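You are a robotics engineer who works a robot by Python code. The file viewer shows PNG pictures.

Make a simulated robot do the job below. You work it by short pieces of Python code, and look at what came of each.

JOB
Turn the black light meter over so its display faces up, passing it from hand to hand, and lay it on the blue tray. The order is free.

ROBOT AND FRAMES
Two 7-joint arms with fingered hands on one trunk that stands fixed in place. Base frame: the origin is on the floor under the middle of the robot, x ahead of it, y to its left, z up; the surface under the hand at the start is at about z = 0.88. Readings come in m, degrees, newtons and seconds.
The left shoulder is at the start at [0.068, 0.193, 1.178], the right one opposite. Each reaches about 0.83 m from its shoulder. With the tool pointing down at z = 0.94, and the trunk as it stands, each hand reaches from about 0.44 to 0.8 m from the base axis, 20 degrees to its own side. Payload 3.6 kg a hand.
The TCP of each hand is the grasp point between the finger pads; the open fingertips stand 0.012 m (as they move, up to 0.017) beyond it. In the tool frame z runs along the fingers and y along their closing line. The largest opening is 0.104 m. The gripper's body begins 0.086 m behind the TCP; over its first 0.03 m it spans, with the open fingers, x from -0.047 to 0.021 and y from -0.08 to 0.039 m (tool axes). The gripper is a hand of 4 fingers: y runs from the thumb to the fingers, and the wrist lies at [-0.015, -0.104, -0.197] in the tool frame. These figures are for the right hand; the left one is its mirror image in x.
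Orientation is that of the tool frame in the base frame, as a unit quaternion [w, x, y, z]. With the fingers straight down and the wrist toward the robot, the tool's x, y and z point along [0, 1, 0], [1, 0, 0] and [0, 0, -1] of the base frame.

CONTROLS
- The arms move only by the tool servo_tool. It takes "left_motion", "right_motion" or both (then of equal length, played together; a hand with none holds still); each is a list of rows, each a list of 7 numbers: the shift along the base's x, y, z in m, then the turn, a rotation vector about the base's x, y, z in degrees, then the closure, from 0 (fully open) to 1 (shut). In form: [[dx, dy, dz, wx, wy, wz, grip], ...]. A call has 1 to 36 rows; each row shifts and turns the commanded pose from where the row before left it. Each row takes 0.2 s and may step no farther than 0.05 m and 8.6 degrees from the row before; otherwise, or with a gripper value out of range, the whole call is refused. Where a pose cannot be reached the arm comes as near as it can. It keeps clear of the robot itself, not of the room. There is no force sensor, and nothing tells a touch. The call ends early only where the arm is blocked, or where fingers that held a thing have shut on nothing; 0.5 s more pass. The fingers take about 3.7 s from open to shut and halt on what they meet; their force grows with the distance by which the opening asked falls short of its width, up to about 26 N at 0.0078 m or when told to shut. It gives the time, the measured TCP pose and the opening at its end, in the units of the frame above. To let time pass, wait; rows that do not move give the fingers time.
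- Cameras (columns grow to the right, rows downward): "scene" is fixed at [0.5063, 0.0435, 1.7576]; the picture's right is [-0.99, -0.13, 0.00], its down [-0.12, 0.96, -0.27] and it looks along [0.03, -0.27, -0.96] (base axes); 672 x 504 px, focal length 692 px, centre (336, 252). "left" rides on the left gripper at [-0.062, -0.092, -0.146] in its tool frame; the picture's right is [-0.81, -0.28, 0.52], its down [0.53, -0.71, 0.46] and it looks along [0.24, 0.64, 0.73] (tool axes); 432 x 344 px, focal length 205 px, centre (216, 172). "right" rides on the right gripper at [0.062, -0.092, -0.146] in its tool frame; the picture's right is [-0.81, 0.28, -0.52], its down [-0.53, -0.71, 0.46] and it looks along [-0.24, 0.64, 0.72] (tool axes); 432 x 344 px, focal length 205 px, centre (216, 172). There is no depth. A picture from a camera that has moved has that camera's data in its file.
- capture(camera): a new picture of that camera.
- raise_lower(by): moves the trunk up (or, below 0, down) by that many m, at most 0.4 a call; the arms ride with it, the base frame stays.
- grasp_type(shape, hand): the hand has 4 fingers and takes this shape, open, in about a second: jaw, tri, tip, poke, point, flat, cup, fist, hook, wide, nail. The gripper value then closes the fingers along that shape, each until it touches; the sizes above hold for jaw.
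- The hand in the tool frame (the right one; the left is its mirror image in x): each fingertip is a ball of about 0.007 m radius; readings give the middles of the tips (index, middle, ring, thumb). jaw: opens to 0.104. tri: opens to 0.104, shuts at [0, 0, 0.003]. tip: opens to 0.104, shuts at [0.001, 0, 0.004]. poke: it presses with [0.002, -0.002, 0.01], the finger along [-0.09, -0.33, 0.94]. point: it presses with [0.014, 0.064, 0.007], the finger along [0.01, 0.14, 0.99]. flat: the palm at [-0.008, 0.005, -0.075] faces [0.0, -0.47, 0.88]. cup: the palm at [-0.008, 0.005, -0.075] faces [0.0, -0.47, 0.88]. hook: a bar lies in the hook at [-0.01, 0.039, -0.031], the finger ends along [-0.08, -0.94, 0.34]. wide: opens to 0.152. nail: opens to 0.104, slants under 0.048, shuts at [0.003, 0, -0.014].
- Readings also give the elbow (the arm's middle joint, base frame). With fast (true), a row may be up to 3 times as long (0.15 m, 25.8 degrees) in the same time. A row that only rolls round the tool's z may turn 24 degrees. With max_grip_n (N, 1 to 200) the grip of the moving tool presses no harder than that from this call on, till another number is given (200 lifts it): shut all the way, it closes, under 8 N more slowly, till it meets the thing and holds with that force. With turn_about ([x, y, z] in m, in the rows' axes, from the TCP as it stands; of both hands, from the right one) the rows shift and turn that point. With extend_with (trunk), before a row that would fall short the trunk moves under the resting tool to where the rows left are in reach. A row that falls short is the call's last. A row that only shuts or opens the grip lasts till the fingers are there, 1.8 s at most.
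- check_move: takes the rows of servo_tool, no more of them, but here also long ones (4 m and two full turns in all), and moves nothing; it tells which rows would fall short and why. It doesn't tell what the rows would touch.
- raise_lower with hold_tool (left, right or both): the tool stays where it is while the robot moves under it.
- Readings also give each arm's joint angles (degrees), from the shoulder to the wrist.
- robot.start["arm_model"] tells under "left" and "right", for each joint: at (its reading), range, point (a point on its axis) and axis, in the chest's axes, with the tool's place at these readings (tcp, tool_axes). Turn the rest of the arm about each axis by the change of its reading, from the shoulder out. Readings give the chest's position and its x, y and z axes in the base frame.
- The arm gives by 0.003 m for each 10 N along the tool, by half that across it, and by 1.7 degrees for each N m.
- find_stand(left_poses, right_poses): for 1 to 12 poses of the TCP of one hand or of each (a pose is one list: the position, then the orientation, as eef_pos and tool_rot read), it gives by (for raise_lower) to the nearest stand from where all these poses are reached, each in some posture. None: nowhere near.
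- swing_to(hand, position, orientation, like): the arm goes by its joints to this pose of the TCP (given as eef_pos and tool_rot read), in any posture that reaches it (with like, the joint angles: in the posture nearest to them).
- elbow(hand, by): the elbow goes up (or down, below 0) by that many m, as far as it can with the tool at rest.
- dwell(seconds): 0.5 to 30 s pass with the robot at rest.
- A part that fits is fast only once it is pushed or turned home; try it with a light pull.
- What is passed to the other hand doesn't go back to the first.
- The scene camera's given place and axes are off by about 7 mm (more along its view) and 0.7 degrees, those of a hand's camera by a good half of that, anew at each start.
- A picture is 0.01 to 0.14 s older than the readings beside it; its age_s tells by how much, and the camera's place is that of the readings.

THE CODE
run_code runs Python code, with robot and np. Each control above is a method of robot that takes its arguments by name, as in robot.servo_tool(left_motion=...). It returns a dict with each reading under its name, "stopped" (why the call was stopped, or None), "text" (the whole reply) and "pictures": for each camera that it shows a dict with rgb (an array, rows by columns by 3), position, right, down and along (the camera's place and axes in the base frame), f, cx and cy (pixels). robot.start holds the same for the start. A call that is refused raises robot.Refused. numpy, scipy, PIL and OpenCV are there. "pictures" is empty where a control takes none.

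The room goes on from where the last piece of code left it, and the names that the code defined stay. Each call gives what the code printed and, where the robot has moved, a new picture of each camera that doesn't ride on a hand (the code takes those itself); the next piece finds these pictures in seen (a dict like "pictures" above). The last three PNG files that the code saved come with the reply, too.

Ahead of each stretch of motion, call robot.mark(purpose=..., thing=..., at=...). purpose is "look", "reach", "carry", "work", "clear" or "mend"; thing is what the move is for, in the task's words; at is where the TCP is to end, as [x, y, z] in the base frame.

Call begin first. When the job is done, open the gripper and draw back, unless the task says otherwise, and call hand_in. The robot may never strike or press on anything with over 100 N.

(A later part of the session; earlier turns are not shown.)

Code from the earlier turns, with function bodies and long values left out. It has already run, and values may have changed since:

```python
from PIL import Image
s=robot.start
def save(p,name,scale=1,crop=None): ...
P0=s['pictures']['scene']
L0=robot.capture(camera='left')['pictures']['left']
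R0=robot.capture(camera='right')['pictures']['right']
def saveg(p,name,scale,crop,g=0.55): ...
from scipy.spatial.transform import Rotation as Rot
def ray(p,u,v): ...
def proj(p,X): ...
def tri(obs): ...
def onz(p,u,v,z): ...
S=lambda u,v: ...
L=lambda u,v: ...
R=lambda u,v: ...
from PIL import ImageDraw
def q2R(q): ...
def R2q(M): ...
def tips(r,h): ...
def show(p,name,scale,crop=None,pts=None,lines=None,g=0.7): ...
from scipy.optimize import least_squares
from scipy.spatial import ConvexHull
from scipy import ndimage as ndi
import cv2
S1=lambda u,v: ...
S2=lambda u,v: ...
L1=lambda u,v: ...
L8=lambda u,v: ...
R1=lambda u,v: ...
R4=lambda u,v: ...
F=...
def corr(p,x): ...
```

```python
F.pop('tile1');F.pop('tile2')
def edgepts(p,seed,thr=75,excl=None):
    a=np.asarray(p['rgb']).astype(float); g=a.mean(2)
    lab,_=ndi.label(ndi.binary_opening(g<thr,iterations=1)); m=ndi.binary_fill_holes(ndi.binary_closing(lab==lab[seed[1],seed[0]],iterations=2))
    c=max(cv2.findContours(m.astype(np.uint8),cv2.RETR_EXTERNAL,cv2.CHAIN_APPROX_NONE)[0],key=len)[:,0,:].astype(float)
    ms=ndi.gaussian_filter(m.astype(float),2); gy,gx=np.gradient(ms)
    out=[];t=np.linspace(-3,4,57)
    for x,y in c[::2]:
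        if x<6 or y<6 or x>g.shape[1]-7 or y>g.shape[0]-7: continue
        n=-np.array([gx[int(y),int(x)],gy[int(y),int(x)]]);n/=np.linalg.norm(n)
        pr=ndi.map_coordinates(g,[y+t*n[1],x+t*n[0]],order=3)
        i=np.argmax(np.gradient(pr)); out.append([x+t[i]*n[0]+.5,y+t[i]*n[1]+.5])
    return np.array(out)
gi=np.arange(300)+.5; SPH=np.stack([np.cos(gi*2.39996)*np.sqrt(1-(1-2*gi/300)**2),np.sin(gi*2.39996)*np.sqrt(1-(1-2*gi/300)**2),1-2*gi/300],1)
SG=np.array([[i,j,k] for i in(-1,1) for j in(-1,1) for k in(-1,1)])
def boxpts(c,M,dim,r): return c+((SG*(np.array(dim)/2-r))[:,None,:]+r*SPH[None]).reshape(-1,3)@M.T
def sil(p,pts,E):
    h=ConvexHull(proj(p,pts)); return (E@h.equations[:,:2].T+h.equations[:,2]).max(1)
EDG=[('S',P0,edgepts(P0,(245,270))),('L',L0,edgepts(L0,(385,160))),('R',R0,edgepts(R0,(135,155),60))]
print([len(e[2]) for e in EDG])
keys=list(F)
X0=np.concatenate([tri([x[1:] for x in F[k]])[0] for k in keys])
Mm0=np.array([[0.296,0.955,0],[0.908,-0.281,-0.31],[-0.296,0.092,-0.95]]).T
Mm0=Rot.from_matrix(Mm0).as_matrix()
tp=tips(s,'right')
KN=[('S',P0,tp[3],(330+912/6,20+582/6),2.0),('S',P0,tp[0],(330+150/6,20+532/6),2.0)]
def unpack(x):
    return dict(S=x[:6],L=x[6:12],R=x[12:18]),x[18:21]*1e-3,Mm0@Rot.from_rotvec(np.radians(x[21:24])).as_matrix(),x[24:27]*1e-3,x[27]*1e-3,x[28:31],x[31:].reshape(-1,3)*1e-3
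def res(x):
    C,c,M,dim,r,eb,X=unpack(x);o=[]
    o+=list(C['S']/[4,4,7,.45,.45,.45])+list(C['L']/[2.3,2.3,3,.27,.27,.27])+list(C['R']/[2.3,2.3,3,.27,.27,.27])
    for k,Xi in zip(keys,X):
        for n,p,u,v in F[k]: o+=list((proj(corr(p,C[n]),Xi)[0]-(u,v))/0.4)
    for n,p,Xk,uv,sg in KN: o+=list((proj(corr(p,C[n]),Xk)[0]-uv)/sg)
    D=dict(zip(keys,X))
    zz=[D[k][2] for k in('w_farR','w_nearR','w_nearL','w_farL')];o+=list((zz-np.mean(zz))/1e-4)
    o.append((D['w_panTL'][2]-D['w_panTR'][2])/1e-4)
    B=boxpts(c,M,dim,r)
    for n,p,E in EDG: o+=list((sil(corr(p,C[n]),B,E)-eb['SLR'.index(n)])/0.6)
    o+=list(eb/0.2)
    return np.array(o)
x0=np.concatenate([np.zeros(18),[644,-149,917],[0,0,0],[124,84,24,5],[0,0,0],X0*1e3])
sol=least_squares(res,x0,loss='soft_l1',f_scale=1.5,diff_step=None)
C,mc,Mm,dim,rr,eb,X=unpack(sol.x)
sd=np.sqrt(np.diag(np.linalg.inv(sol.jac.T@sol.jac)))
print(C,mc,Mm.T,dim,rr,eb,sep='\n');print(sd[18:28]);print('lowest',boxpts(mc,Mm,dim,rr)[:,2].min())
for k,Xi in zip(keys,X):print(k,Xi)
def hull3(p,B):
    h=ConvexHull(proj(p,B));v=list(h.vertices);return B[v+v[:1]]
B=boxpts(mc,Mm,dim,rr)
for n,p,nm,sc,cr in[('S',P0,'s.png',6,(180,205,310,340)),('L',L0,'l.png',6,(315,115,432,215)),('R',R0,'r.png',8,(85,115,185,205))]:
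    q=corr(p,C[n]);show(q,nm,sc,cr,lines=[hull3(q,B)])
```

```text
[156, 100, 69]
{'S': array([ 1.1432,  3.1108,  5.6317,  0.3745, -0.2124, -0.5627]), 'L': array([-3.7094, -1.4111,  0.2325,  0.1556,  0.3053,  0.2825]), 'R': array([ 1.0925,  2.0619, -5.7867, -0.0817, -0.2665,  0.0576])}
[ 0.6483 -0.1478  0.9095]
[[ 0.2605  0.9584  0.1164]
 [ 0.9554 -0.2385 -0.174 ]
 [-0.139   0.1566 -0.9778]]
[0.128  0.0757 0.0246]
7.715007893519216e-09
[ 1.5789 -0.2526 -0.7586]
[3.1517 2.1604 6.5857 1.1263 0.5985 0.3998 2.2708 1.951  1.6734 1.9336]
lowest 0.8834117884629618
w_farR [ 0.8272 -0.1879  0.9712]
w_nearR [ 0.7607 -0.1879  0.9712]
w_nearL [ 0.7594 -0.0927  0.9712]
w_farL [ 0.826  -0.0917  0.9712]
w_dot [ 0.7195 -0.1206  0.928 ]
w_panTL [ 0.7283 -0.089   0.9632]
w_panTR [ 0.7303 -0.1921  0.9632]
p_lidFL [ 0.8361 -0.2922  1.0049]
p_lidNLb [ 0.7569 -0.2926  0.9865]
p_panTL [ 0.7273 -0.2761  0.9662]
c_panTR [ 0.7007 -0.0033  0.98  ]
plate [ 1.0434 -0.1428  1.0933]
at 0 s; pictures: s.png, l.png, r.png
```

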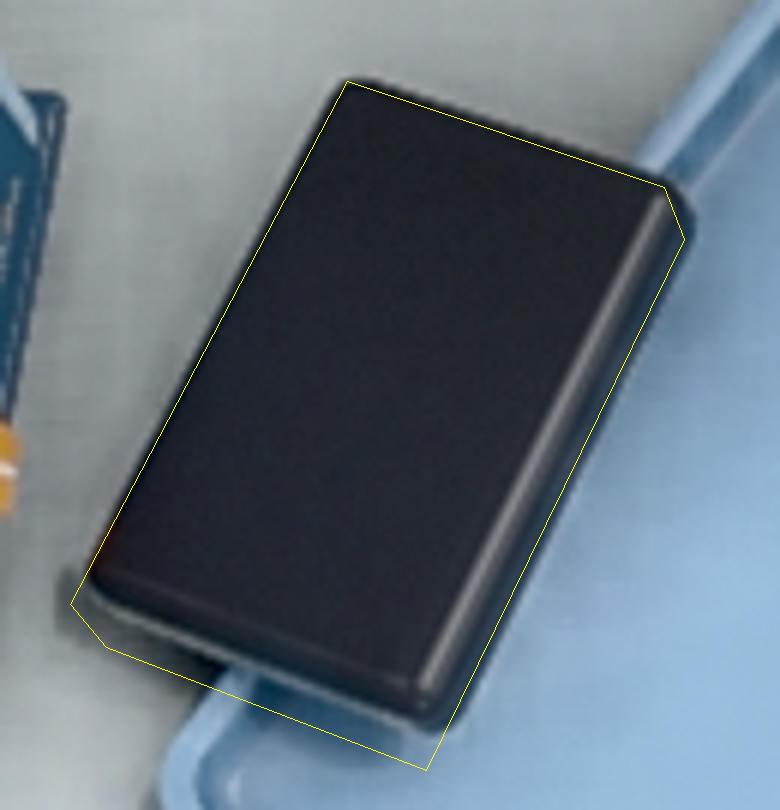

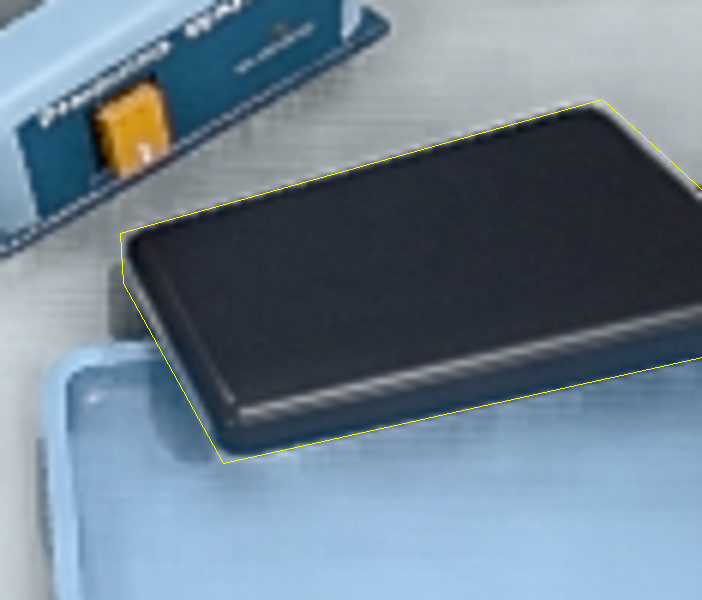

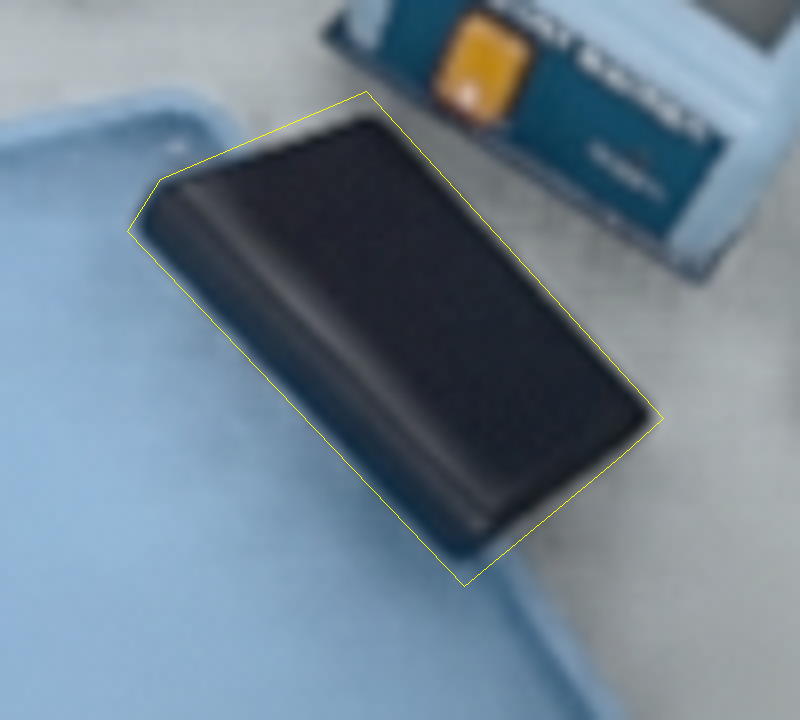

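```python
def edges_poly(p,poly,w=2.0,step=2.0,skip=()):
    g=np.asarray(p['rgb']).astype(float).mean(2);poly=np.array(poly,float);cen=poly.mean(0);out=[];t=np.linspace(-w,w,41)
    for i in range(len(poly)):
        if i in skip: continue
        a,b=poly[i],poly[(i+1)%len(poly)];d=b-a;Ln=np.linalg.norm(d);d/=Ln;n=np.array([d[1],-d[0]])
        if n@(a-cen)<0:n=-n
        k=max(1,int(Ln/step))
        for f in (np.arange(k)+.5)/k:
            q=a+(b-a)*f
            if q[0]<4 or q[1]<4 or q[0]>g.shape[1]-4 or q[1]>g.shape[0]-4: continue
            pr=ndi.map_coordinates(g,[q[1]-.5+t*n[1],q[0]-.5+t*n[0]],order=3)
            j=np.argmax(np.gradient(pr));out.append(q+t[j]*n)
    return np.array(out)
pS=np.array([(452,118),(470,104),(500,106),(890,235),(918,265),(930,305),(615,960),(585,980),(550,968),(135,795),(116,765)])/8+(180,205)
pL=np.array([(168,328),(185,305),(765,143),(800,145),(936,280),(936,480),(325,608),(292,595)])/8+(315,115)
pR=np.array([(170,278),(200,228),(450,143),(478,152),(810,505),(808,530),(595,693),(562,695)])/10+(85,115)
EDG=[('S',P0,edges_poly(P0,pS)),('L',L0,edges_poly(L0,pL,skip=(4,))),('R',R0,edges_poly(R0,pR))]
sol=least_squares(res,x0,loss='soft_l1',f_scale=1.5)
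C,mc,Mm,dim,rr,eb,X=unpack(sol.x)
sd=np.sqrt(np.diag(np.linalg.inv(sol.jac.T@sol.jac)))
print(C,mc,Mm.T,dim,rr,eb,sep='\n');print(sd[18:28],sol.cost);print('lowest',boxpts(mc,Mm,dim,rr)[:,2].min())
for k,Xi in zip(keys,X):print(k,Xi)
B=boxpts(mc,Mm,dim,rr)
for n,p,nm,sc,cr in[('S',P0,'s.png',6,(180,205,310,340)),('L',L0,'l.png',6,(315,115,432,215)),('R',R0,'r.png',8,(85,115,185,205))]:
    q=corr(p,C[n]);show(q,nm,sc,cr,lines=[hull3(q,B)])
def tric(o): return tri([(corr(p,C[n]),u,v) for n,p,u,v in o])
S4=lambda u,v:('S',P0,170+u/4,170+v/4)
for n,o in dict(wbR=[S1(757,255),L8(520,38),R1(742,968)],wbL=[S1(660,783),L1(581,633),R1(358,715)],pb=[S2(708,942),L1(948,427),R1(860,1052)],
  tFL=[S4(172,668),L1(626,710),R4(436,517)],tNL=[S4(545,948),L1(655,1025),R4(113,590)],tNR=[S4(964,378),R4(365,1010)],tFR=[S4(605,117),R4(645,842)]).items(): print(n,*tric(o))
```

```text
{'S': array([-1.9938, -2.3104, -0.0531, -0.2364, -0.0099,  0.2199]), 'L': array([ 0.1539, -1.8979, -0.2065,  0.075 ,  0.1263, -0.1217]), 'R': array([-0.0669,  2.2045, -3.4475,  0.1415, -0.0347, -0.1359])}
[ 0.6467 -0.1486  0.9167]
[[ 0.2874  0.9564  0.0511]
 [ 0.9301 -0.266  -0.2534]
 [-0.2288  0.1204 -0.966 ]]
[0.1235 0.0857 0.0214]
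0.005437781817471039
[ 0.1211 -0.0323 -0.2716]
[2.6723 1.8115 6.0154 0.9822 0.3878 0.2889 1.5448 1.418  1.3122 0.9735] 24.45480953414625
lowest 0.8938441295552318
w_farR [ 0.8282 -0.1886  0.9715]
w_nearR [ 0.7613 -0.1882  0.9715]
w_nearL [ 0.7614 -0.0925  0.9715]
w_farL [ 0.8282 -0.0922  0.9715]
w_dot [ 0.7212 -0.1208  0.9274]
w_panTL [ 0.7303 -0.0885  0.9637]
w_panTR [ 0.7308 -0.1924  0.9637]
p_lidFL [ 0.8347 -0.2918  1.0073]
p_lidNLb [ 0.755  -0.291   0.9899]
p_panTL [ 0.726  -0.2752  0.9696]
c_panTR [ 0.7055 -0.0021  0.9754]
plate [ 1.0353 -0.1408  1.0965]
wbR [ 0.7306 -0.2095  0.8998] [array([-0.2,  0.1]), array([0.2, 0.2]), array([ 0.1, -0.1])]
wbL [ 0.7297 -0.071   0.9012] [array([-0. , -0.8]), array([-0.3,  0.1]), array([-0.2,  0. ])]
pb [ 0.7251 -0.2556  0.9016] [array([-0.3, -0.4]), array([ 0.2, -0.3]), array([-0.4,  0.1])]
tFL [ 0.6769 -0.0635  0.9045] [array([-0.8, -0.4]), array([0.4, 0.3]), array([-0.3, -0.1])]
tNL [0.5506 0.0071 0.9022] [array([-0.4,  0.5]), array([0.7, 0.6]), array([ 0.5, -0.2])]
tNR [ 0.4418 -0.1862  0.9022] [array([-0.3, -0.3]), array([-0.4,  0.2])]
tFR [ 0.5656 -0.2562  0.9097] [array([0.1, 0.3]), array([ 0.2, -0. ])]
at 0 s; pictures: s.png, l.png, r.png
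```

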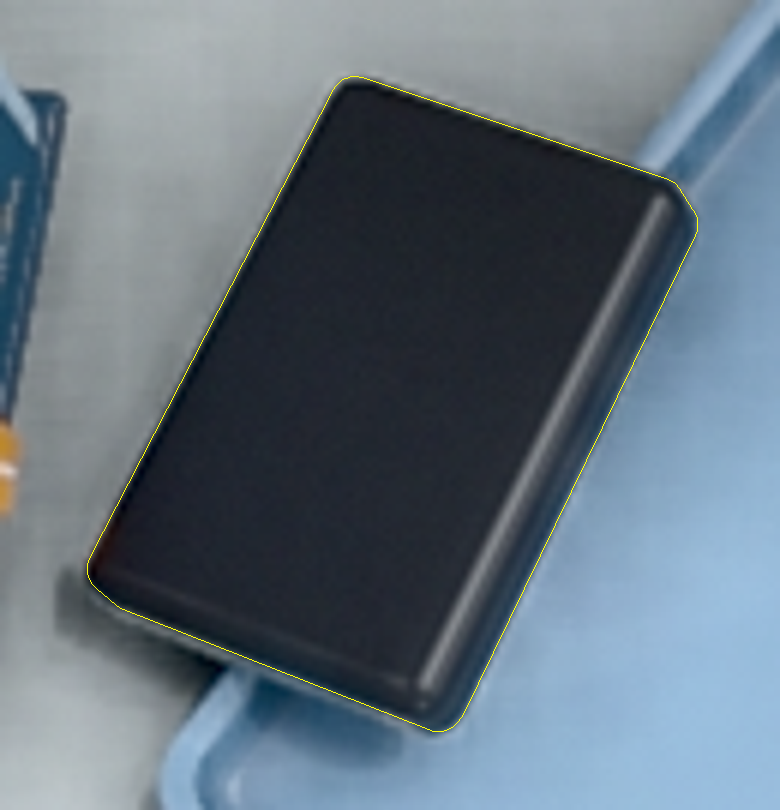

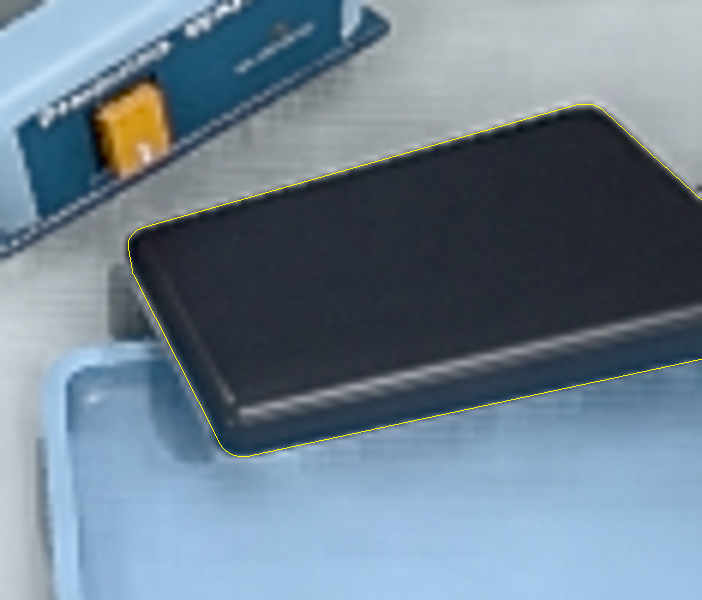

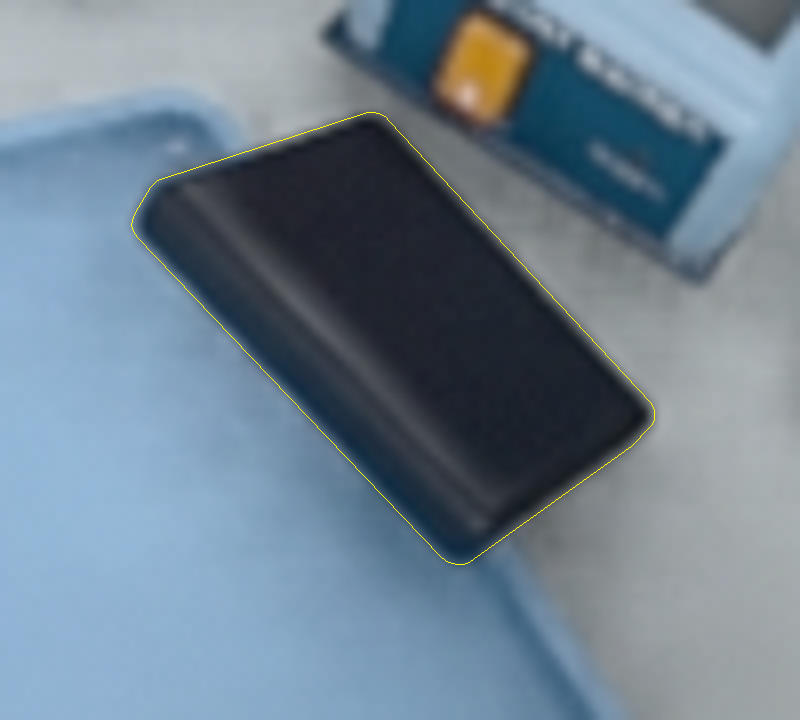

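```python
from scipy.spatial.transform import Slerp
def rotv(A,B): return np.degrees(Rot.from_matrix(B@A.T).as_rotvec())
def longrows(poses,g=0):
    return [list(map(float,list(b[0]-a[0])+list(rotv(a[1],b[1]))+[g])) for a,b in zip(poses[:-1],poses[1:])]
def pose(r,h): return np.array(r[h+'_eef_pos']),q2R(r[h+'_tool_rot'])
def Rz(d): return Rot.from_euler('z',d,degrees=True).as_matrix()
Rg=Mm.copy(); pg=mc+Mm@[-0.023,0,-0.006]
yaw=-15
RhR=Rz(yaw)@np.array([[0,0,1],[1,0,0],[0,1,0]]).T
RhL=Rz(yaw)@np.array([[0,0,-1],[1,0,0],[0,-1,0]]).T
hc=np.array([0.56,-0.11,1.09])
phR=hc+RhR@[-0.023,0,-0.006]; phL=hc+RhL@[-0.031,0,-0.006]
Rp=Rz(-29.5)@np.array([[0,1,0],[1,0,0],[0,0,-1]]).T
pp=np.array([0.559,-0.125,0.90])+Rp@[-0.031,0,-0.006]
rr_=longrows([pose(s,'right'),(pg-Rg[:,2]*0.08,Rg),(pg,Rg),(pg+[0,0,0.06],Rg),(phR,RhR),(phR-RhR[:,2]*0.12,RhR)])
ll_=longrows([pose(s,'left'),(phL-RhL[:,2]*0.09,RhL),(phL,RhL),(pp+[0,0,0.06],Rp),(pp,Rp)])
print(robot.check_move(right_motion=rr_)['text'])
print(robot.check_move(left_motion=ll_)['text'])
print(robot.find_stand(left_poses=[list(phL)+R2q(RhL),list(pp)+R2q(Rp)],right_poses=[list(pg)+R2q(Rg),list(phR)+R2q(RhR)])['text'])
```

```text
right hand would fall short: row 1, 2, 4, 5 (row 1: joint 2 at its end (1 is at the shoulder); short by 0.014 m and 1.0 degrees; another posture of the arm reaches the last pose; with extend_with the robot looks for a place from which the rows are in reach)
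right fingertips at the last pose, as now bent (base frame): [[0.583, -0.243, 1.072], [0.585, -0.243, 1.055], [0.583, -0.247, 1.038], [0.47, -0.214, 1.066]]
every row is in reach
left fingertips at the last pose, as now bent (base frame): [[0.592, -0.187, 0.903], [0.601, -0.173, 0.902], [0.611, -0.158, 0.906], [0.493, -0.124, 0.904]]
by: -0.1
at 0 s; pictures: scene
```

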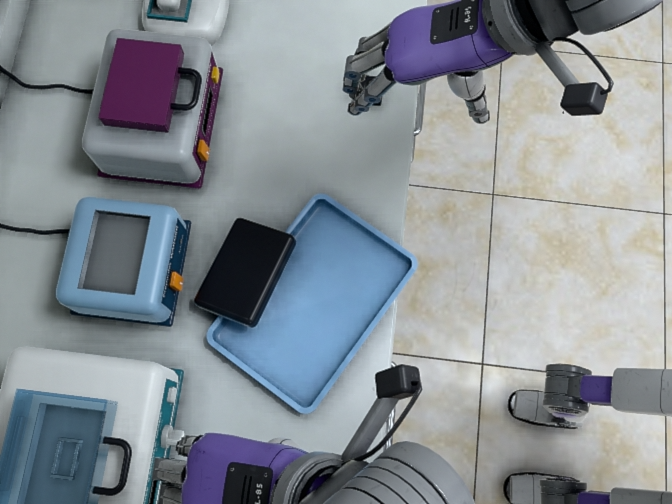

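```python
AM=s['arm_model']
def rod(a,t):
    K=np.array([[0,-a[2],a[1]],[a[2],0,-a[0]],[-a[1],a[0],0]]);return np.eye(3)+np.sin(t)*K+(1-np.cos(t))*K@K
CH=[np.array(s['chest position']),np.array(s['chest axes']).T]
AMn={h:dict(at=np.array(m['at']),pt=np.array(m['point']),ax=np.array(m['axis'])/np.linalg.norm(m['axis'],axis=1)[:,None],rg=np.array(m['range']),tcp=np.array(m['tcp']),R=Rot.from_matrix(np.array(m['tool_axes']).T).as_matrix()) for h,m in AM.items()}
def fk(h,q,dz=0):
    m=AMn[h];Rm=CH[1].copy();t=CH[0]+[0,0,dz];P=[];A=[]
    for i in range(7):
        P.append(Rm@m['pt'][i]+t);A.append(Rm@m['ax'][i])
        Q=rod(m['ax'][i],np.radians(q[i]-m['at'][i]));t=t+Rm@(m['pt'][i]-Q@m['pt'][i]);Rm=Rm@Q
    return Rm@m['tcp']+t,Rm@m['R'],np.array(P),np.array(A)
def ik(h,p,Rt,q,dz=0,it=60):
    q=np.array(q,float);rg=AMn[h]['rg']
    for _ in range(it):
        x,Rm,P,A=fk(h,q,dz);e=np.r_[p-x,0.3*Rot.from_matrix(Rt@Rm.T).as_rotvec()]
        if np.linalg.norm(e)<1e-4:break
        J=np.vstack([np.cross(A,x-P).T,0.3*A.T])
        dq=J.T@np.linalg.solve(J@J.T+1e-4*np.eye(6),e)
        fr=~(((q<=rg[:,0])&(dq<0))|((q>=rg[:,1])&(dq>0)));J=J*fr
        dq=np.degrees(J.T@np.linalg.solve(J@J.T+1e-4*np.eye(6),e))
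        q=np.clip(q+dq*min(1,20/np.abs(dq).max()),rg[:,0],rg[:,1])
    return q,np.linalg.norm(e)
for h in('left','right'): print(fk(h,s[h+'_joint angles'])[0],fk(h,s[h+'_joint angles'])[2])
rng=np.random.default_rng(0)
def allik(h,p,Rt,dz=0,n=60):
    o=[];rg=AMn[h]['rg']
    for _ in range(n):
        q,e=ik(h,p,Rt,rng.uniform(rg[:,0],rg[:,1]),dz)
        if e<1e-3 and all(np.abs(q-k).max()>15 for k in o): o.append(q)
    o.sort(key=lambda q:(np.sign(q[5]),fk(h,q,dz)[2][3][2]))
    for q in o: print('  ',np.round(q),'elbow',np.round(fk(h,q,dz)[2][3],2),'margin',round(np.minimum(q-rg[:,0],rg[:,1]-q).min()))
for nm,p,Rt in[('pre',pg-Rg[:,2]*0.08,Rg),('grasp',pg,Rg),('hand',phR,RhR)]:
    print(nm);allik('right',p,Rt)
for nm,p,Rt in[('Lhand',phL,RhL),('place',pp,Rp)]:
    print(nm);allik('left',p,Rt)
```

```text
[0.5771 0.0741 1.1641] [[0.0683 0.1247 1.1787]
 [0.0683 0.1927 1.1787]
 [0.1543 0.2293 1.176 ]
 [0.3649 0.2934 1.1872]
 [0.418  0.2351 1.243 ]
 [0.4729 0.0891 1.3615]
 [0.506  0.0891 1.3176]]
[ 0.4691 -0.2629  1.176 ] [[ 0.0683 -0.1245  1.1787]
 [ 0.0683 -0.1925  1.1787]
 [ 0.0832 -0.2752  1.2199]
 [ 0.1437 -0.4586  1.326 ]
 [ 0.2251 -0.4135  1.352 ]
 [ 0.3647 -0.2778  1.3732]
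 [ 0.3978 -0.2778  1.3294]]
pre
   [  90.    1.   -2.   66.   -1. -106.   17.] elbow [ 0.36 -0.2   1.06] margin 9
   [  94.   15.  -27.   65.   26. -102.   33.] elbow [ 0.36 -0.26  1.08] margin 13
   [ 96. -19.  35.  65. -41. -97.  -5.] elbow [ 0.36 -0.11  1.09] margin 4
   [106.  27. -59.  66.  54. -91.  47.] elbow [ 0.35 -0.31  1.13] margin 24
   [115.  31. -77.  65.  68. -83.  51.] elbow [ 0.35 -0.33  1.17] margin 32
   [125.  31. -96.  65.  81. -74.  54.] elbow [ 0.35 -0.33  1.21] margin 41
   [ 137.   27. -121.   65.   99.  -62.   54.] elbow [ 0.35 -0.31  1.26] margin 26
   [ 144.  -22.  138.   65. -122.  -50.  -12.] elbow [ 0.34 -0.09  1.29] margin 1
   [ 146.   20. -144.   65.  120.  -50.   49.] elbow [ 0.34 -0.28  1.3 ] margin 3
   [  90.   -7.   11.   66.  164.  105. -171.] elbow [ 0.36 -0.16  1.06] margin 0
   [  93.   14.  -25.   65. -156.  103. -148.] elbow [ 0.36 -0.26  1.08] margin 8
   [ 99. -23.  43.  65. 132.  94. 172.] elbow [ 0.36 -0.09  1.1 ] margin 0
   [ 101.   25.  -49.   65. -134.   95. -137.] elbow [ 0.36 -0.3   1.12] margin 20
   [ 108.   29.  -64.   65. -122.   89. -132.] elbow [ 0.35 -0.32  1.15] margin 26
   [ 143.   23. -137.   65.  -67.   54. -129.] elbow [ 0.34 -0.29  1.29] margin 10
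   [144. -22. 138.  65.  58.  49. 168.] elbow [ 0.34 -0.09  1.29] margin 1
grasp
code10:22: RuntimeWarning: divide by zero encountered in scalar divide
  q=np.clip(q+dq*min(1,20/np.abs(dq).max()),rg[:,0],rg[:,1])
   [  78.   -2.    0.   72.   -6. -101.   16.] elbow [ 0.33 -0.18  1.  ] margin 14
   [  80.    9.  -16.   72.   12. -100.   28.] elbow [ 0.33 -0.24  1.01] margin 15
   [ 81. -16.  22.  72. -28. -97.   1.] elbow [ 0.33 -0.12  1.02] margin 7
   [ 90.  25. -47.  72.  41. -91.  46.] elbow [ 0.34 -0.31  1.06] margin 24
   [114.  33. -92.  72.  71. -71.  60.] elbow [ 0.34 -0.34  1.16] margin 44
   [-61. 147.  79.  73.  76. -67.  61.] elbow [ 0.35 -0.34  1.18] margin 0
   [ 127.   31. -115.   72.   85.  -59.   63.] elbow [ 0.35 -0.33  1.21] margin 32
   [ 141.  -22.  146.   72. -121.  -36.  -16.] elbow [ 0.35 -0.09  1.28] margin 1
   [ 141.   19. -147.   73.  112.  -41.   59.] elbow [ 0.35 -0.28  1.28] margin 0
   [  79.   -8.   10.   72.  164.  100. -171.] elbow [ 0.33 -0.15  1.01] margin 0
   [  89.   24.  -44.   72. -141.   92. -135.] elbow [ 0.33 -0.3   1.06] margin 23
   [ 114.   33.  -92.   72. -109.   71. -120.] elbow [ 0.34 -0.34  1.16] margin 44
   [ -61.  147.   79.   73. -104.   67. -119.] elbow [ 0.35 -0.34  1.18] margin 0
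   [ 133.   28. -127.   73.  -86.   53. -117.] elbow [ 0.35 -0.32  1.24] margin 20
   [141. -22. 147.  72.  58.  36. 164.] elbow [ 0.35 -0.09  1.28] margin 0
   [ 141.   19. -147.   73.  -68.   41. -121.] elbow [ 0.35 -0.28  1.28] margin 0
hand
   [ 53. -20.  35. 115.  51. -86.  32.] elbow [ 0.22 -0.1   0.92] margin 3
   [ 47.  49. -23. 115.  65. -16.  81.] elbow [ 0.16 -0.42  0.99] margin 29
   [ 53.  56. -33. 115.  50.  -9. 100.] elbow [ 0.17 -0.44  1.02] margin 29
   [ 60.  61. -45. 115.   7.  -6. 148.] elbow [ 0.18 -0.46  1.05] margin 24
   [ 63.  62. -48. 115.  -7.  -6. 163.] elbow [ 0.18 -0.46  1.06] margin 9
   [  67.   64.  -54.  115.  -31.   -7. -172.] elbow [ 0.18 -0.46  1.07] margin 0
   [  85.   67.  -76.  115.  -61.  -13. -136.] elbow [ 0.2  -0.47  1.11] margin 29
   [ -66.  113.   69.  115.  -69.  -24. -120.] elbow [ 0.22 -0.47  1.16] margin 0
   [ 124.   65. -123.  115.  -70.  -29. -117.] elbow [ 0.22 -0.46  1.18] margin 24
   [ -34.  129.   25.  115.  -68.  -47. -105.] elbow [ 0.26 -0.43  1.26] margin 18
   [-27. 147.   7. 115. -62. -65. -95.] elbow [ 0.3  -0.36  1.31] margin 0
   [  41.   10.   10.  115. -115.   56. -129.] elbow [ 0.17 -0.25  0.89] margin 29
   [  47.   -9.   24.  115. -122.   75. -140.] elbow [ 0.2  -0.16  0.9 ] margin 14
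   [  42.   40.  -13.  115. -110.   27. -111.] elbow [ 0.16 -0.39  0.95] margin 29
   [  48.   51.  -26.  115. -117.   14.  -95.] elbow [ 0.16 -0.43  1.  ] margin 29
   [  52.   56.  -33.  115. -129.   10.  -80.] elbow [ 0.17 -0.44  1.02] margin 29
   [  56.   59.  -39.  115. -146.    7.  -61.] elbow [ 0.17 -0.45  1.03] margin 18
   [  59.   61.  -43.  115. -164.    6.  -42.] elbow [ 0.18 -0.45  1.04] margin 0
   [ 66.  63. -52. 115. 155.   6.   2.] elbow [ 0.18 -0.46  1.06] margin 9
   [ 81.  67. -71. 115. 122.  12.  39.] elbow [ 0.19 -0.47  1.1 ] margin 29
   [100.  68. -94. 115. 113.  19.  54.] elbow [ 0.21 -0.47  1.13] margin 29
   [-66. 113.  69. 115. 111.  24.  60.] elbow [ 0.22 -0.47  1.16] margin 0
   [-49. 118.  48. 115. 110.  33.  66.] elbow [ 0.23 -0.46  1.2 ] margin 17
   [ 139.   57. -144.  115.  111.   39.   70.] elbow [ 0.25 -0.45  1.23] margin 3
   [-35. 128.  27. 115. 112.  46.  74.] elbow [ 0.26 -0.43  1.25] margin 19
   [141. -19. 146. 115. 151. 108. 124.] elbow [ 0.35 -0.1   1.28] margin 1
   [-27. 147.   7. 115. 118.  65.  85.] elbow [ 0.3  -0.36  1.31] margin 0
Lhand
   [ 63. -16.   2.  93.  60. -76.  39.] elbow [0.27 0.11 0.95] margin 7
   [ 66.   4. -19.  93.  76. -55.  48.] elbow [0.28 0.21 0.95] margin 27
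   [ 89.  30. -63.  93. 115. -19.  42.] elbow [0.32 0.33 1.06] margin 49
   [ 99.  33. -78.  93. 151. -11.  15.] elbow [0.33 0.34 1.1 ] margin 13
   [ 111.   34.  -94.   93. -145.  -12.  -41.] elbow [0.34 0.34 1.15] margin 19
   [ -61.  147.   75.   93. -120.  -17.  -61.] elbow [0.35 0.34 1.18] margin 0
   [ 140.   21. -139.   93.  -87.  -41.  -72.] elbow [0.35 0.29 1.28] margin 8
   [  65.   -0.  -14.   93. -107.   60. -134.] elbow [0.28 0.18 0.95] margin 23
   [  76.   21.  -42.   93.  -87.   34. -129.] elbow [0.31 0.29 1.  ] margin 43
   [  95.   32.  -71.   93.  -48.   14. -150.] elbow [0.33 0.34 1.08] margin 22
   [ 101.   34.  -80.   93.  -21.   10. -172.] elbow [0.33 0.34 1.11] margin 0
   [104.  34. -85.  93.  -2.  10. 171.] elbow [0.34 0.34 1.12] margin 1
   [108.  34. -90.  93.  20.  10. 152.] elbow [0.34 0.34 1.13] margin 20
   [-61. 147.  75.  93.  60.  17. 119.] elbow [0.35 0.34 1.18] margin 0
   [ 123.   32. -112.   93.   69.   21.  114.] elbow [0.35 0.33 1.2 ] margin 35
   [ 134.   26. -129.   93.   85.   32.  108.] elbow [0.35 0.31 1.25] margin 18
place
   [ 63. -23. -28.  83.  -4. -88.   5.] elbow [0.25 0.06 0.96] margin 0
   [ 76.  -7. -50.  83.  19. -85.  27.] elbow [0.31 0.13 0.99] margin 16
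   [ 89.   1. -68.  83.  34. -77.  42.] elbow [0.35 0.17 1.04] margin 24
   [113.   4. -98.  83.  54. -60.  61.] elbow [0.38 0.19 1.15] margin 27
   [ 131.   -3. -122.   83.   68.  -41.   75.] elbow [0.37 0.15 1.24] margin 20
   [  78.   -5.  -52.   83. -159.   84. -151.] elbow [0.32 0.14 1.  ] margin 5
   [ 101.    4.  -83.   83. -136.   69. -128.] elbow [0.37 0.19 1.09] margin 27
   [ 123.    1. -112.   83. -118.   50. -111.] elbow [0.38 0.17 1.2 ] margin 24
   [ 138.   -8. -132.   83. -106.   32. -101.] elbow [0.36 0.13 1.27] margin 15
   [ 147.  -18. -147.   83.  -96.   18.  -94.] elbow [0.33 0.08 1.3 ] margin 0
at 0 s; pictures: none, as the robot has not moved
```

```python
ppre=pg-Rg[:,2]*0.085
q0=np.array(s['right_joint angles'])
for like in([100,24,-48,65,45,-95,43],[115,31,-77,65,68,-83,51]):
    q1,e=ik('right',ppre,Rg,like);print(q1,e)
    for t in np.linspace(0,1,9):
        x,Rm,P,A=fk('right',q0+(q1-q0)*t);print('  ',np.round(x,3),np.round(Rm[:,2],2),'cam',np.round(x+Rm@[.062,-.092,-.146],2),'elb',np.round(P[3],2))
def simpath(h,q,poses,n=20,pr=True):
    mm=999;w=999
    for a,b in zip(poses[:-1],poses[1:]):
        for t in np.linspace(0,1,n)[1:]:
            q,e=ik(h,a[0]+(b[0]-a[0])*t,Rot.from_rotvec(np.radians(rotv(a[1],b[1]))*t).as_matrix()@a[1],q)
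            rg=AMn[h]['rg'];mm=min(mm,np.minimum(q-rg[:,0],rg[:,1]-q).min());w=min(w,abs(q[5]))
        if pr:print('   ',np.round(q),round(e,4),np.round(fk(h,q)[2][3],2),'margin',round(mm),'min|q6|',round(w))
    return q
for like in([100,24,-48,65,45,-95,43],[115,31,-77,65,68,-83,51]):
    q1,e=ik('right',ppre,Rg,like);print('R')
    simpath('right',q1,[(ppre,Rg),(pg,Rg),(pg+[0,0,.06],Rg),(phR,RhR),(phR-RhR[:,2]*.12,RhR)])
print('L');simpath('left',np.array(s['left_joint angles']),[pose(s,'left'),(phL-RhL[:,2]*0.09,RhL),(phL,RhL),(pp+[0,0,0.06],Rp),(pp,Rp)]);
```

```text
[101.3481  23.9159 -47.6318  64.8598  45.4169 -95.7401  42.4228] 1.929732568604503e-06
   [ 0.469 -0.263  1.176] [-0.  0. -1.] cam [ 0.38 -0.2   1.32] elb [ 0.14 -0.46  1.33]
   [ 0.478 -0.369  1.181] [ 0.08  0.1  -0.99] cam [ 0.39 -0.3   1.33] elb [ 0.11 -0.49  1.28]
   [ 0.478 -0.447  1.149] [ 0.13  0.21 -0.97] cam [ 0.4  -0.38  1.3 ] elb [ 0.09 -0.5   1.22]
   [ 0.486 -0.483  1.09 ] [ 0.12  0.32 -0.94] cam [ 0.42 -0.43  1.25] elb [ 0.11 -0.5   1.15]
   [ 0.512 -0.472  1.026] [ 0.07  0.42 -0.9 ] cam [ 0.46 -0.44  1.2 ] elb [ 0.14 -0.49  1.1 ]
   [ 0.552 -0.42   0.977] [-0.02  0.48 -0.88] cam [ 0.52 -0.4   1.16] elb [ 0.19 -0.46  1.07]
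   [ 0.596 -0.344  0.957] [-0.13  0.45 -0.88] cam [ 0.57 -0.32  1.14] elb [ 0.26 -0.41  1.06]
   [ 0.634 -0.259  0.966] [-0.22  0.33 -0.92] cam [ 0.61 -0.22  1.14] elb [ 0.31 -0.36  1.08]
   [ 0.661 -0.182  1.003] [-0.23  0.12 -0.97] cam [ 0.63 -0.12  1.17] elb [ 0.36 -0.3   1.12]
[115.1391  30.3653 -77.2201  64.8765  67.9262 -83.24    50.6223] 3.3237544932934816e-05
   [ 0.469 -0.263  1.176] [-0.  0. -1.] cam [ 0.38 -0.2   1.32] elb [ 0.14 -0.46  1.33]
   [ 0.475 -0.363  1.172] [ 0.06  0.14 -0.99] cam [ 0.39 -0.3   1.32] elb [ 0.11 -0.49  1.28]
   [ 0.476 -0.429  1.133] [ 0.09  0.3  -0.95] cam [ 0.41 -0.38  1.3 ] elb [ 0.09 -0.5   1.22]
   [ 0.489 -0.449  1.072] [ 0.08  0.44 -0.89] cam [ 0.43 -0.42  1.24] elb [ 0.11 -0.5   1.16]
   [ 0.519 -0.424  1.013] [ 0.02  0.55 -0.84] cam [ 0.47 -0.42  1.19] elb [ 0.14 -0.49  1.12]
   [ 0.558 -0.365  0.972] [-0.08  0.58 -0.81] cam [ 0.53 -0.37  1.15] elb [ 0.2  -0.46  1.09]
   [ 0.597 -0.292  0.957] [-0.19  0.53 -0.83] cam [ 0.58 -0.29  1.14] elb [ 0.26 -0.43  1.1 ]
   [ 0.63  -0.226  0.967] [-0.26  0.37 -0.89] cam [ 0.61 -0.2   1.15] elb [ 0.31 -0.38  1.12]
   [ 0.661 -0.182  1.003] [-0.23  0.12 -0.97] cam [ 0.63 -0.12  1.17] elb [ 0.35 -0.33  1.17]
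R
    [ 91.  26. -49.  72.  43. -90.  48.] 0.0 [ 0.34 -0.31  1.07] margin 19 min|q6| 90
    [ 97.  26. -48.  73.  45. -97.  47.] 0.0 [ 0.35 -0.31  1.1 ] margin 18 min|q6| 90
    [ 40.  29.  -4. 115.  70. -37.  62.] 0.0 [ 0.16 -0.34  0.92] margin 18 min|q6| 37
    [ 30.  38.  14. 111.  98. -44.  42.] 0.0 [ 0.11 -0.39  0.94] margin 18 min|q6| 37
R
    [107.  33. -80.  72.  63. -77.  58.] 0.0 [ 0.34 -0.34  1.13] margin 32 min|q6| 77
    [113.  33. -78.  73.  67. -83.  56.] 0.0 [ 0.34 -0.34  1.16] margin 32 min|q6| 77
    [ 54.  57. -36. 115.  44.  -8. 108.] 0.0 [ 0.17 -0.45  1.03] margin 29 min|q6| 8
    [ 61.  82. -53. 111.  43.  18. 123.] 0.0 [ 0.12 -0.5   1.14] margin 29 min|q6| 0
L
    [ 68.  14. -15.  88.  91. -59.  41.] 0.0 [0.29 0.26 0.97] margin 9 min|q6| 59
    [ 67.   8. -23.  93.  79. -51.  49.] 0.0 [0.29 0.22 0.96] margin 9 min|q6| 51
    [ 96.   1. -65.  85.  39. -83.  42.] 0.0 [0.36 0.17 1.07] margin 9 min|q6| 51
    [ 90.   2. -69.  83.  35. -77.  43.] 0.0 [0.35 0.17 1.05] margin 9 min|q6| 51
at 0 s; pictures: none, as the robot has not moved
```

```python
HB=np.array([[x,y,z] for x in(-.047,.024) for y in(-.068,.074) for z in(-.129,.012)])
for so in(0.11,0.14):
  ppre=pg+np.array([0.012,-0.008,so])
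  for like in([100,24,-48,65,45,-95,43],[110,28,-65,65,58,-90,48]):
    q1,e=ik('right',ppre,Rg,like);print(so,np.round(q1),e)
    for t in np.linspace(0,1,9)[2:]:
        x,Rm,P,A=fk('right',q0+(q1-q0)*t);W=x+HB@Rm.T;print('  ',np.round(x,3),'low',round(W[:,2].min(),3),'xmax',round(W[:,0].max(),3))
print(tric([('S',P0,330+307/6,20+510/6),R4(893,1107)]),tric([('S',P0,330+280/6,20+340/6),R4(905,1042)]))
```

```text
0.11 [104.  24. -47.  67.  46. -99.  43.] 2.4248691434385108e-05
   [ 0.475 -0.445  1.152] low 1.127 xmax 0.553
   [ 0.483 -0.479  1.096] low 1.063 xmax 0.559
   [ 0.509 -0.467  1.036] low 0.993 xmax 0.584
   [ 0.549 -0.415  0.992] low 0.942 xmax 0.628
   [ 0.592 -0.34   0.977] low 0.926 xmax 0.685
   [ 0.629 -0.256  0.991] low 0.945 xmax 0.733
   [ 0.653 -0.179  1.031] low 0.999 xmax 0.759
0.11 [111.  29. -64.  67.  60. -92.  49.] 3.4789799850549163e-06
   [ 0.474 -0.434  1.143] low 1.117 xmax 0.552
   [ 0.485 -0.459  1.087] low 1.049 xmax 0.561
   [ 0.513 -0.44   1.031] low 0.982 xmax 0.588
   [ 0.552 -0.385  0.992] low 0.937 xmax 0.635
   [ 0.593 -0.312  0.979] low 0.924 xmax 0.69
   [ 0.627 -0.239  0.993] low 0.944 xmax 0.733
   [ 0.653 -0.179  1.031] low 0.999 xmax 0.759
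0.14 [ 107.   23.  -47.   65.   47. -102.   42.] 1.321161455480892e-06
   [ 0.473 -0.447  1.157] low 1.132 xmax 0.551
   [ 0.482 -0.481  1.102] low 1.069 xmax 0.558
   [ 0.51  -0.468  1.045] low 1.001 xmax 0.585
   [ 0.552 -0.415  1.005] low 0.955 xmax 0.63
   [ 0.596 -0.339  0.995] low 0.943 xmax 0.689
   [ 0.632 -0.255  1.015] low 0.969 xmax 0.736
   [ 0.653 -0.179  1.061] low 1.029 xmax 0.759
0.14 [114.  28. -63.  65.  61. -95.  47.] 3.913325513592071e-05
   [ 0.473 -0.436  1.148] low 1.122 xmax 0.551
   [ 0.484 -0.461  1.094] low 1.055 xmax 0.561
   [ 0.514 -0.441  1.04 ] low 0.99 xmax 0.589
   [ 0.555 -0.385  1.005] low 0.949 xmax 0.638
   [ 0.596 -0.311  0.997] low 0.941 xmax 0.694
   [ 0.629 -0.238  1.017] low 0.968 xmax 0.736
   [ 0.653 -0.179  1.061] low 1.029 xmax 0.759
(array([ 0.4999, -0.4147,  0.9197]), [array([  3.8, -13.2]), array([-7.8, -4.2])]) (array([ 0.5131, -0.4052,  0.9706]), [array([-0.2,  1.2]), array([0.7, 0.2])])
at 0 s; pictures: none, as the robot has not moved
```

```python
show(P0,'s.png',14,(340,55,405,125),g=0.6)
show(R0,'r.png',14,(180,235,245,300),g=0.6)
```

```text
at 0 s; pictures: s.png, r.png
```

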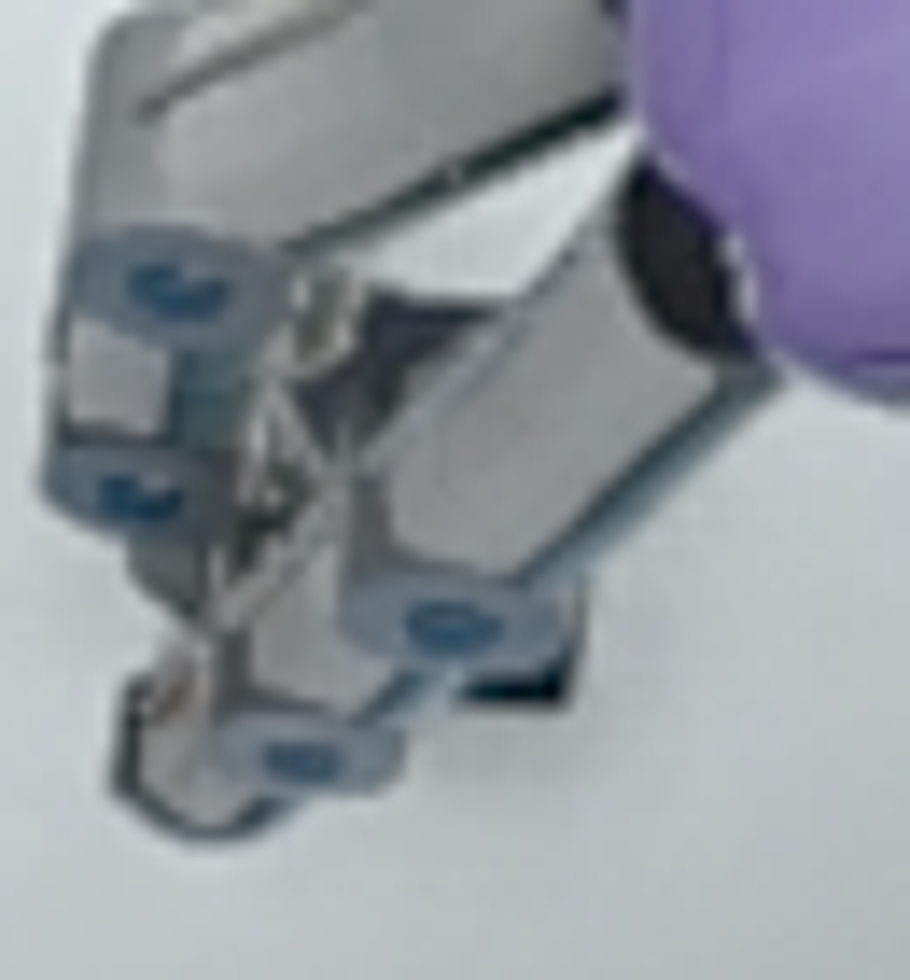

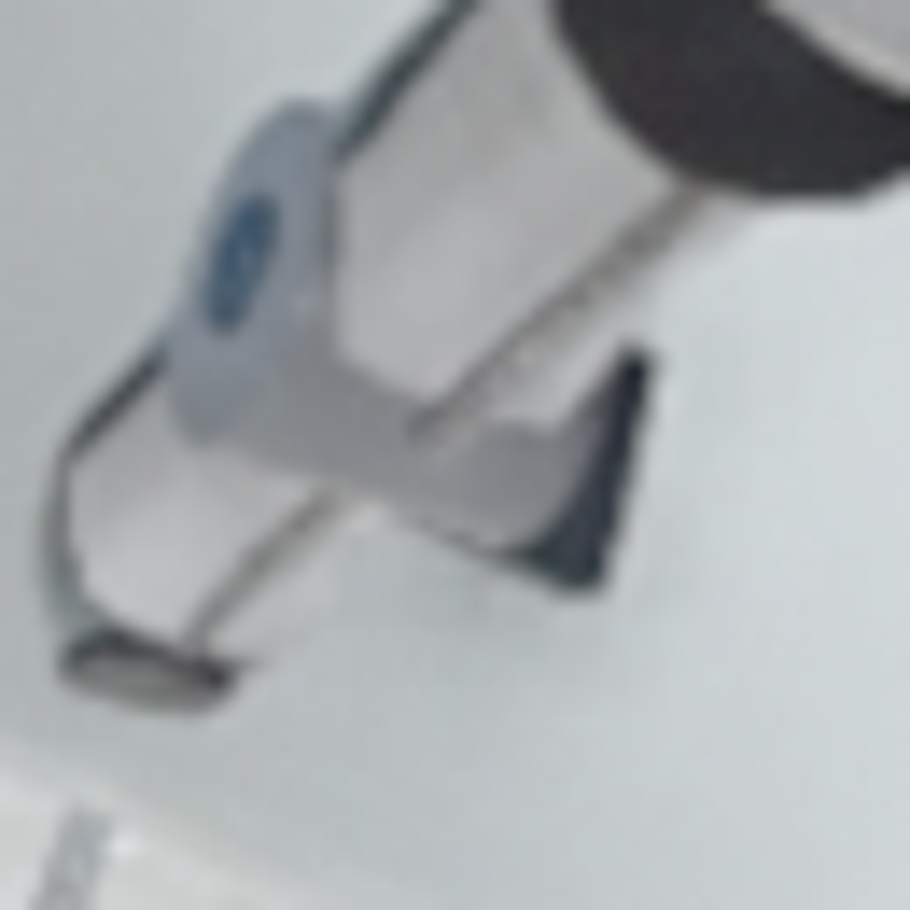

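```python
ppre=pg+np.array([0.015,-0.010,0.145])
q1,e=ik('right',ppre,Rg,[107,24,-50,65,49,-100,43]);print(q1,e)
robot.mark(purpose='reach',thing='black light meter',at=[float(v) for v in pg])
r=robot.swing_to(hand='right',position=[float(v) for v in ppre],orientation=R2q(Rg),like=[float(v) for v in q1])
print(r['text'])
R1p=robot.capture(camera='right')['pictures']['right']
show(corr(R1p,C['R']),'r.png',4,(0,0,300,344),lines=[hull3(corr(R1p,C['R']),B)],pts=X)
```

```text
[ 109.1931   23.7391  -49.2773   63.1362   49.4489 -100.5883   42.2706] 5.329231842558888e-06
time_s: 3.6
left_eef_pos: [0.576, 0.0753, 1.1639]
left_tool_rot: [0.0, 0.706, 0.708, 0.001]
left_opening: 0.1037
left_shape: jaw
left_fingertips: [[-0.0066, 0.0575, 0.0033], [0.0106, 0.0593, 0.0038], [0.0277, 0.0601, 0.0002], [-0.0001, -0.059, 0.0026]]
left_joint angles: [115.3, 22.8, -51.7, 92.9, 53.4, -108.7, 51.6]
left_elbow: [0.3666, 0.2943, 1.1882]
right_eef_pos: [0.6568, -0.1818, 1.0666]
right_tool_rot: [-0.117, 0.793, 0.595, -0.056]
right_opening: 0.1041
right_shape: jaw
right_fingertips: [[0.0062, 0.0586, 0.0034], [-0.0116, 0.0593, 0.0042], [-0.0291, 0.0586, -0.0009], [0.0001, -0.0593, 0.0017]]
right_joint angles: [108.4, 23.3, -47.4, 63.3, 47.9, -101.3, 41.6]
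right_elbow: [0.3637, -0.2966, 1.1511]
trunk travel left (down, up): [-0.411, 0.125]
chest position: [0.0505, 0.0002, 1.188]
chest axes: [[0.8885, 0.0, -0.4588], [0.0, 1.0, -0.0001], [0.4588, 0.0001, 0.8885]]
at 4 s; pictures: scene, r.png
```

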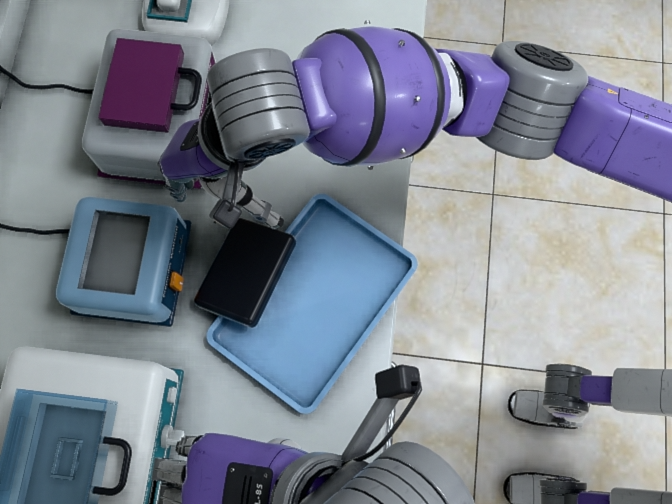

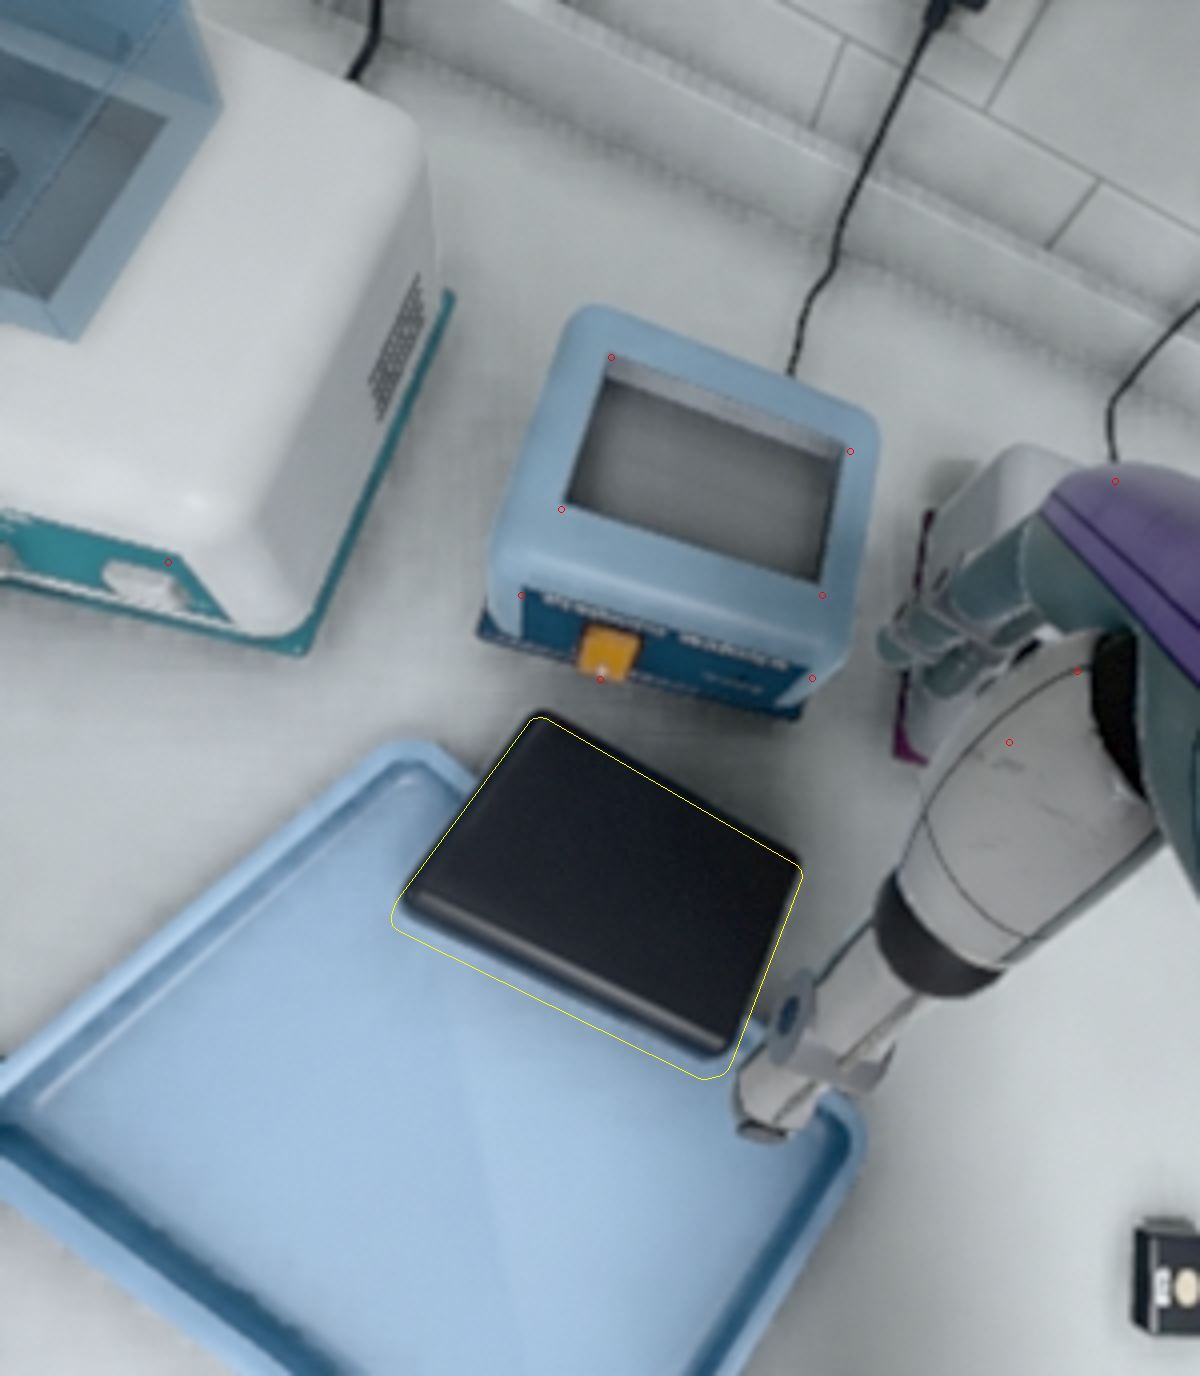

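```python
P1=seen['scene'];r1=r
show(R1p,'r.png',8,(90,70,230,275))
show(R1p,'r2.png',10,(265,284,345,344))
show(corr(P1,C['S']),'s.png',7,(150,150,310,250),pts=tips(r,'right'))
```

```text
at 4 s; pictures: r.png, r2.png, s.png
```

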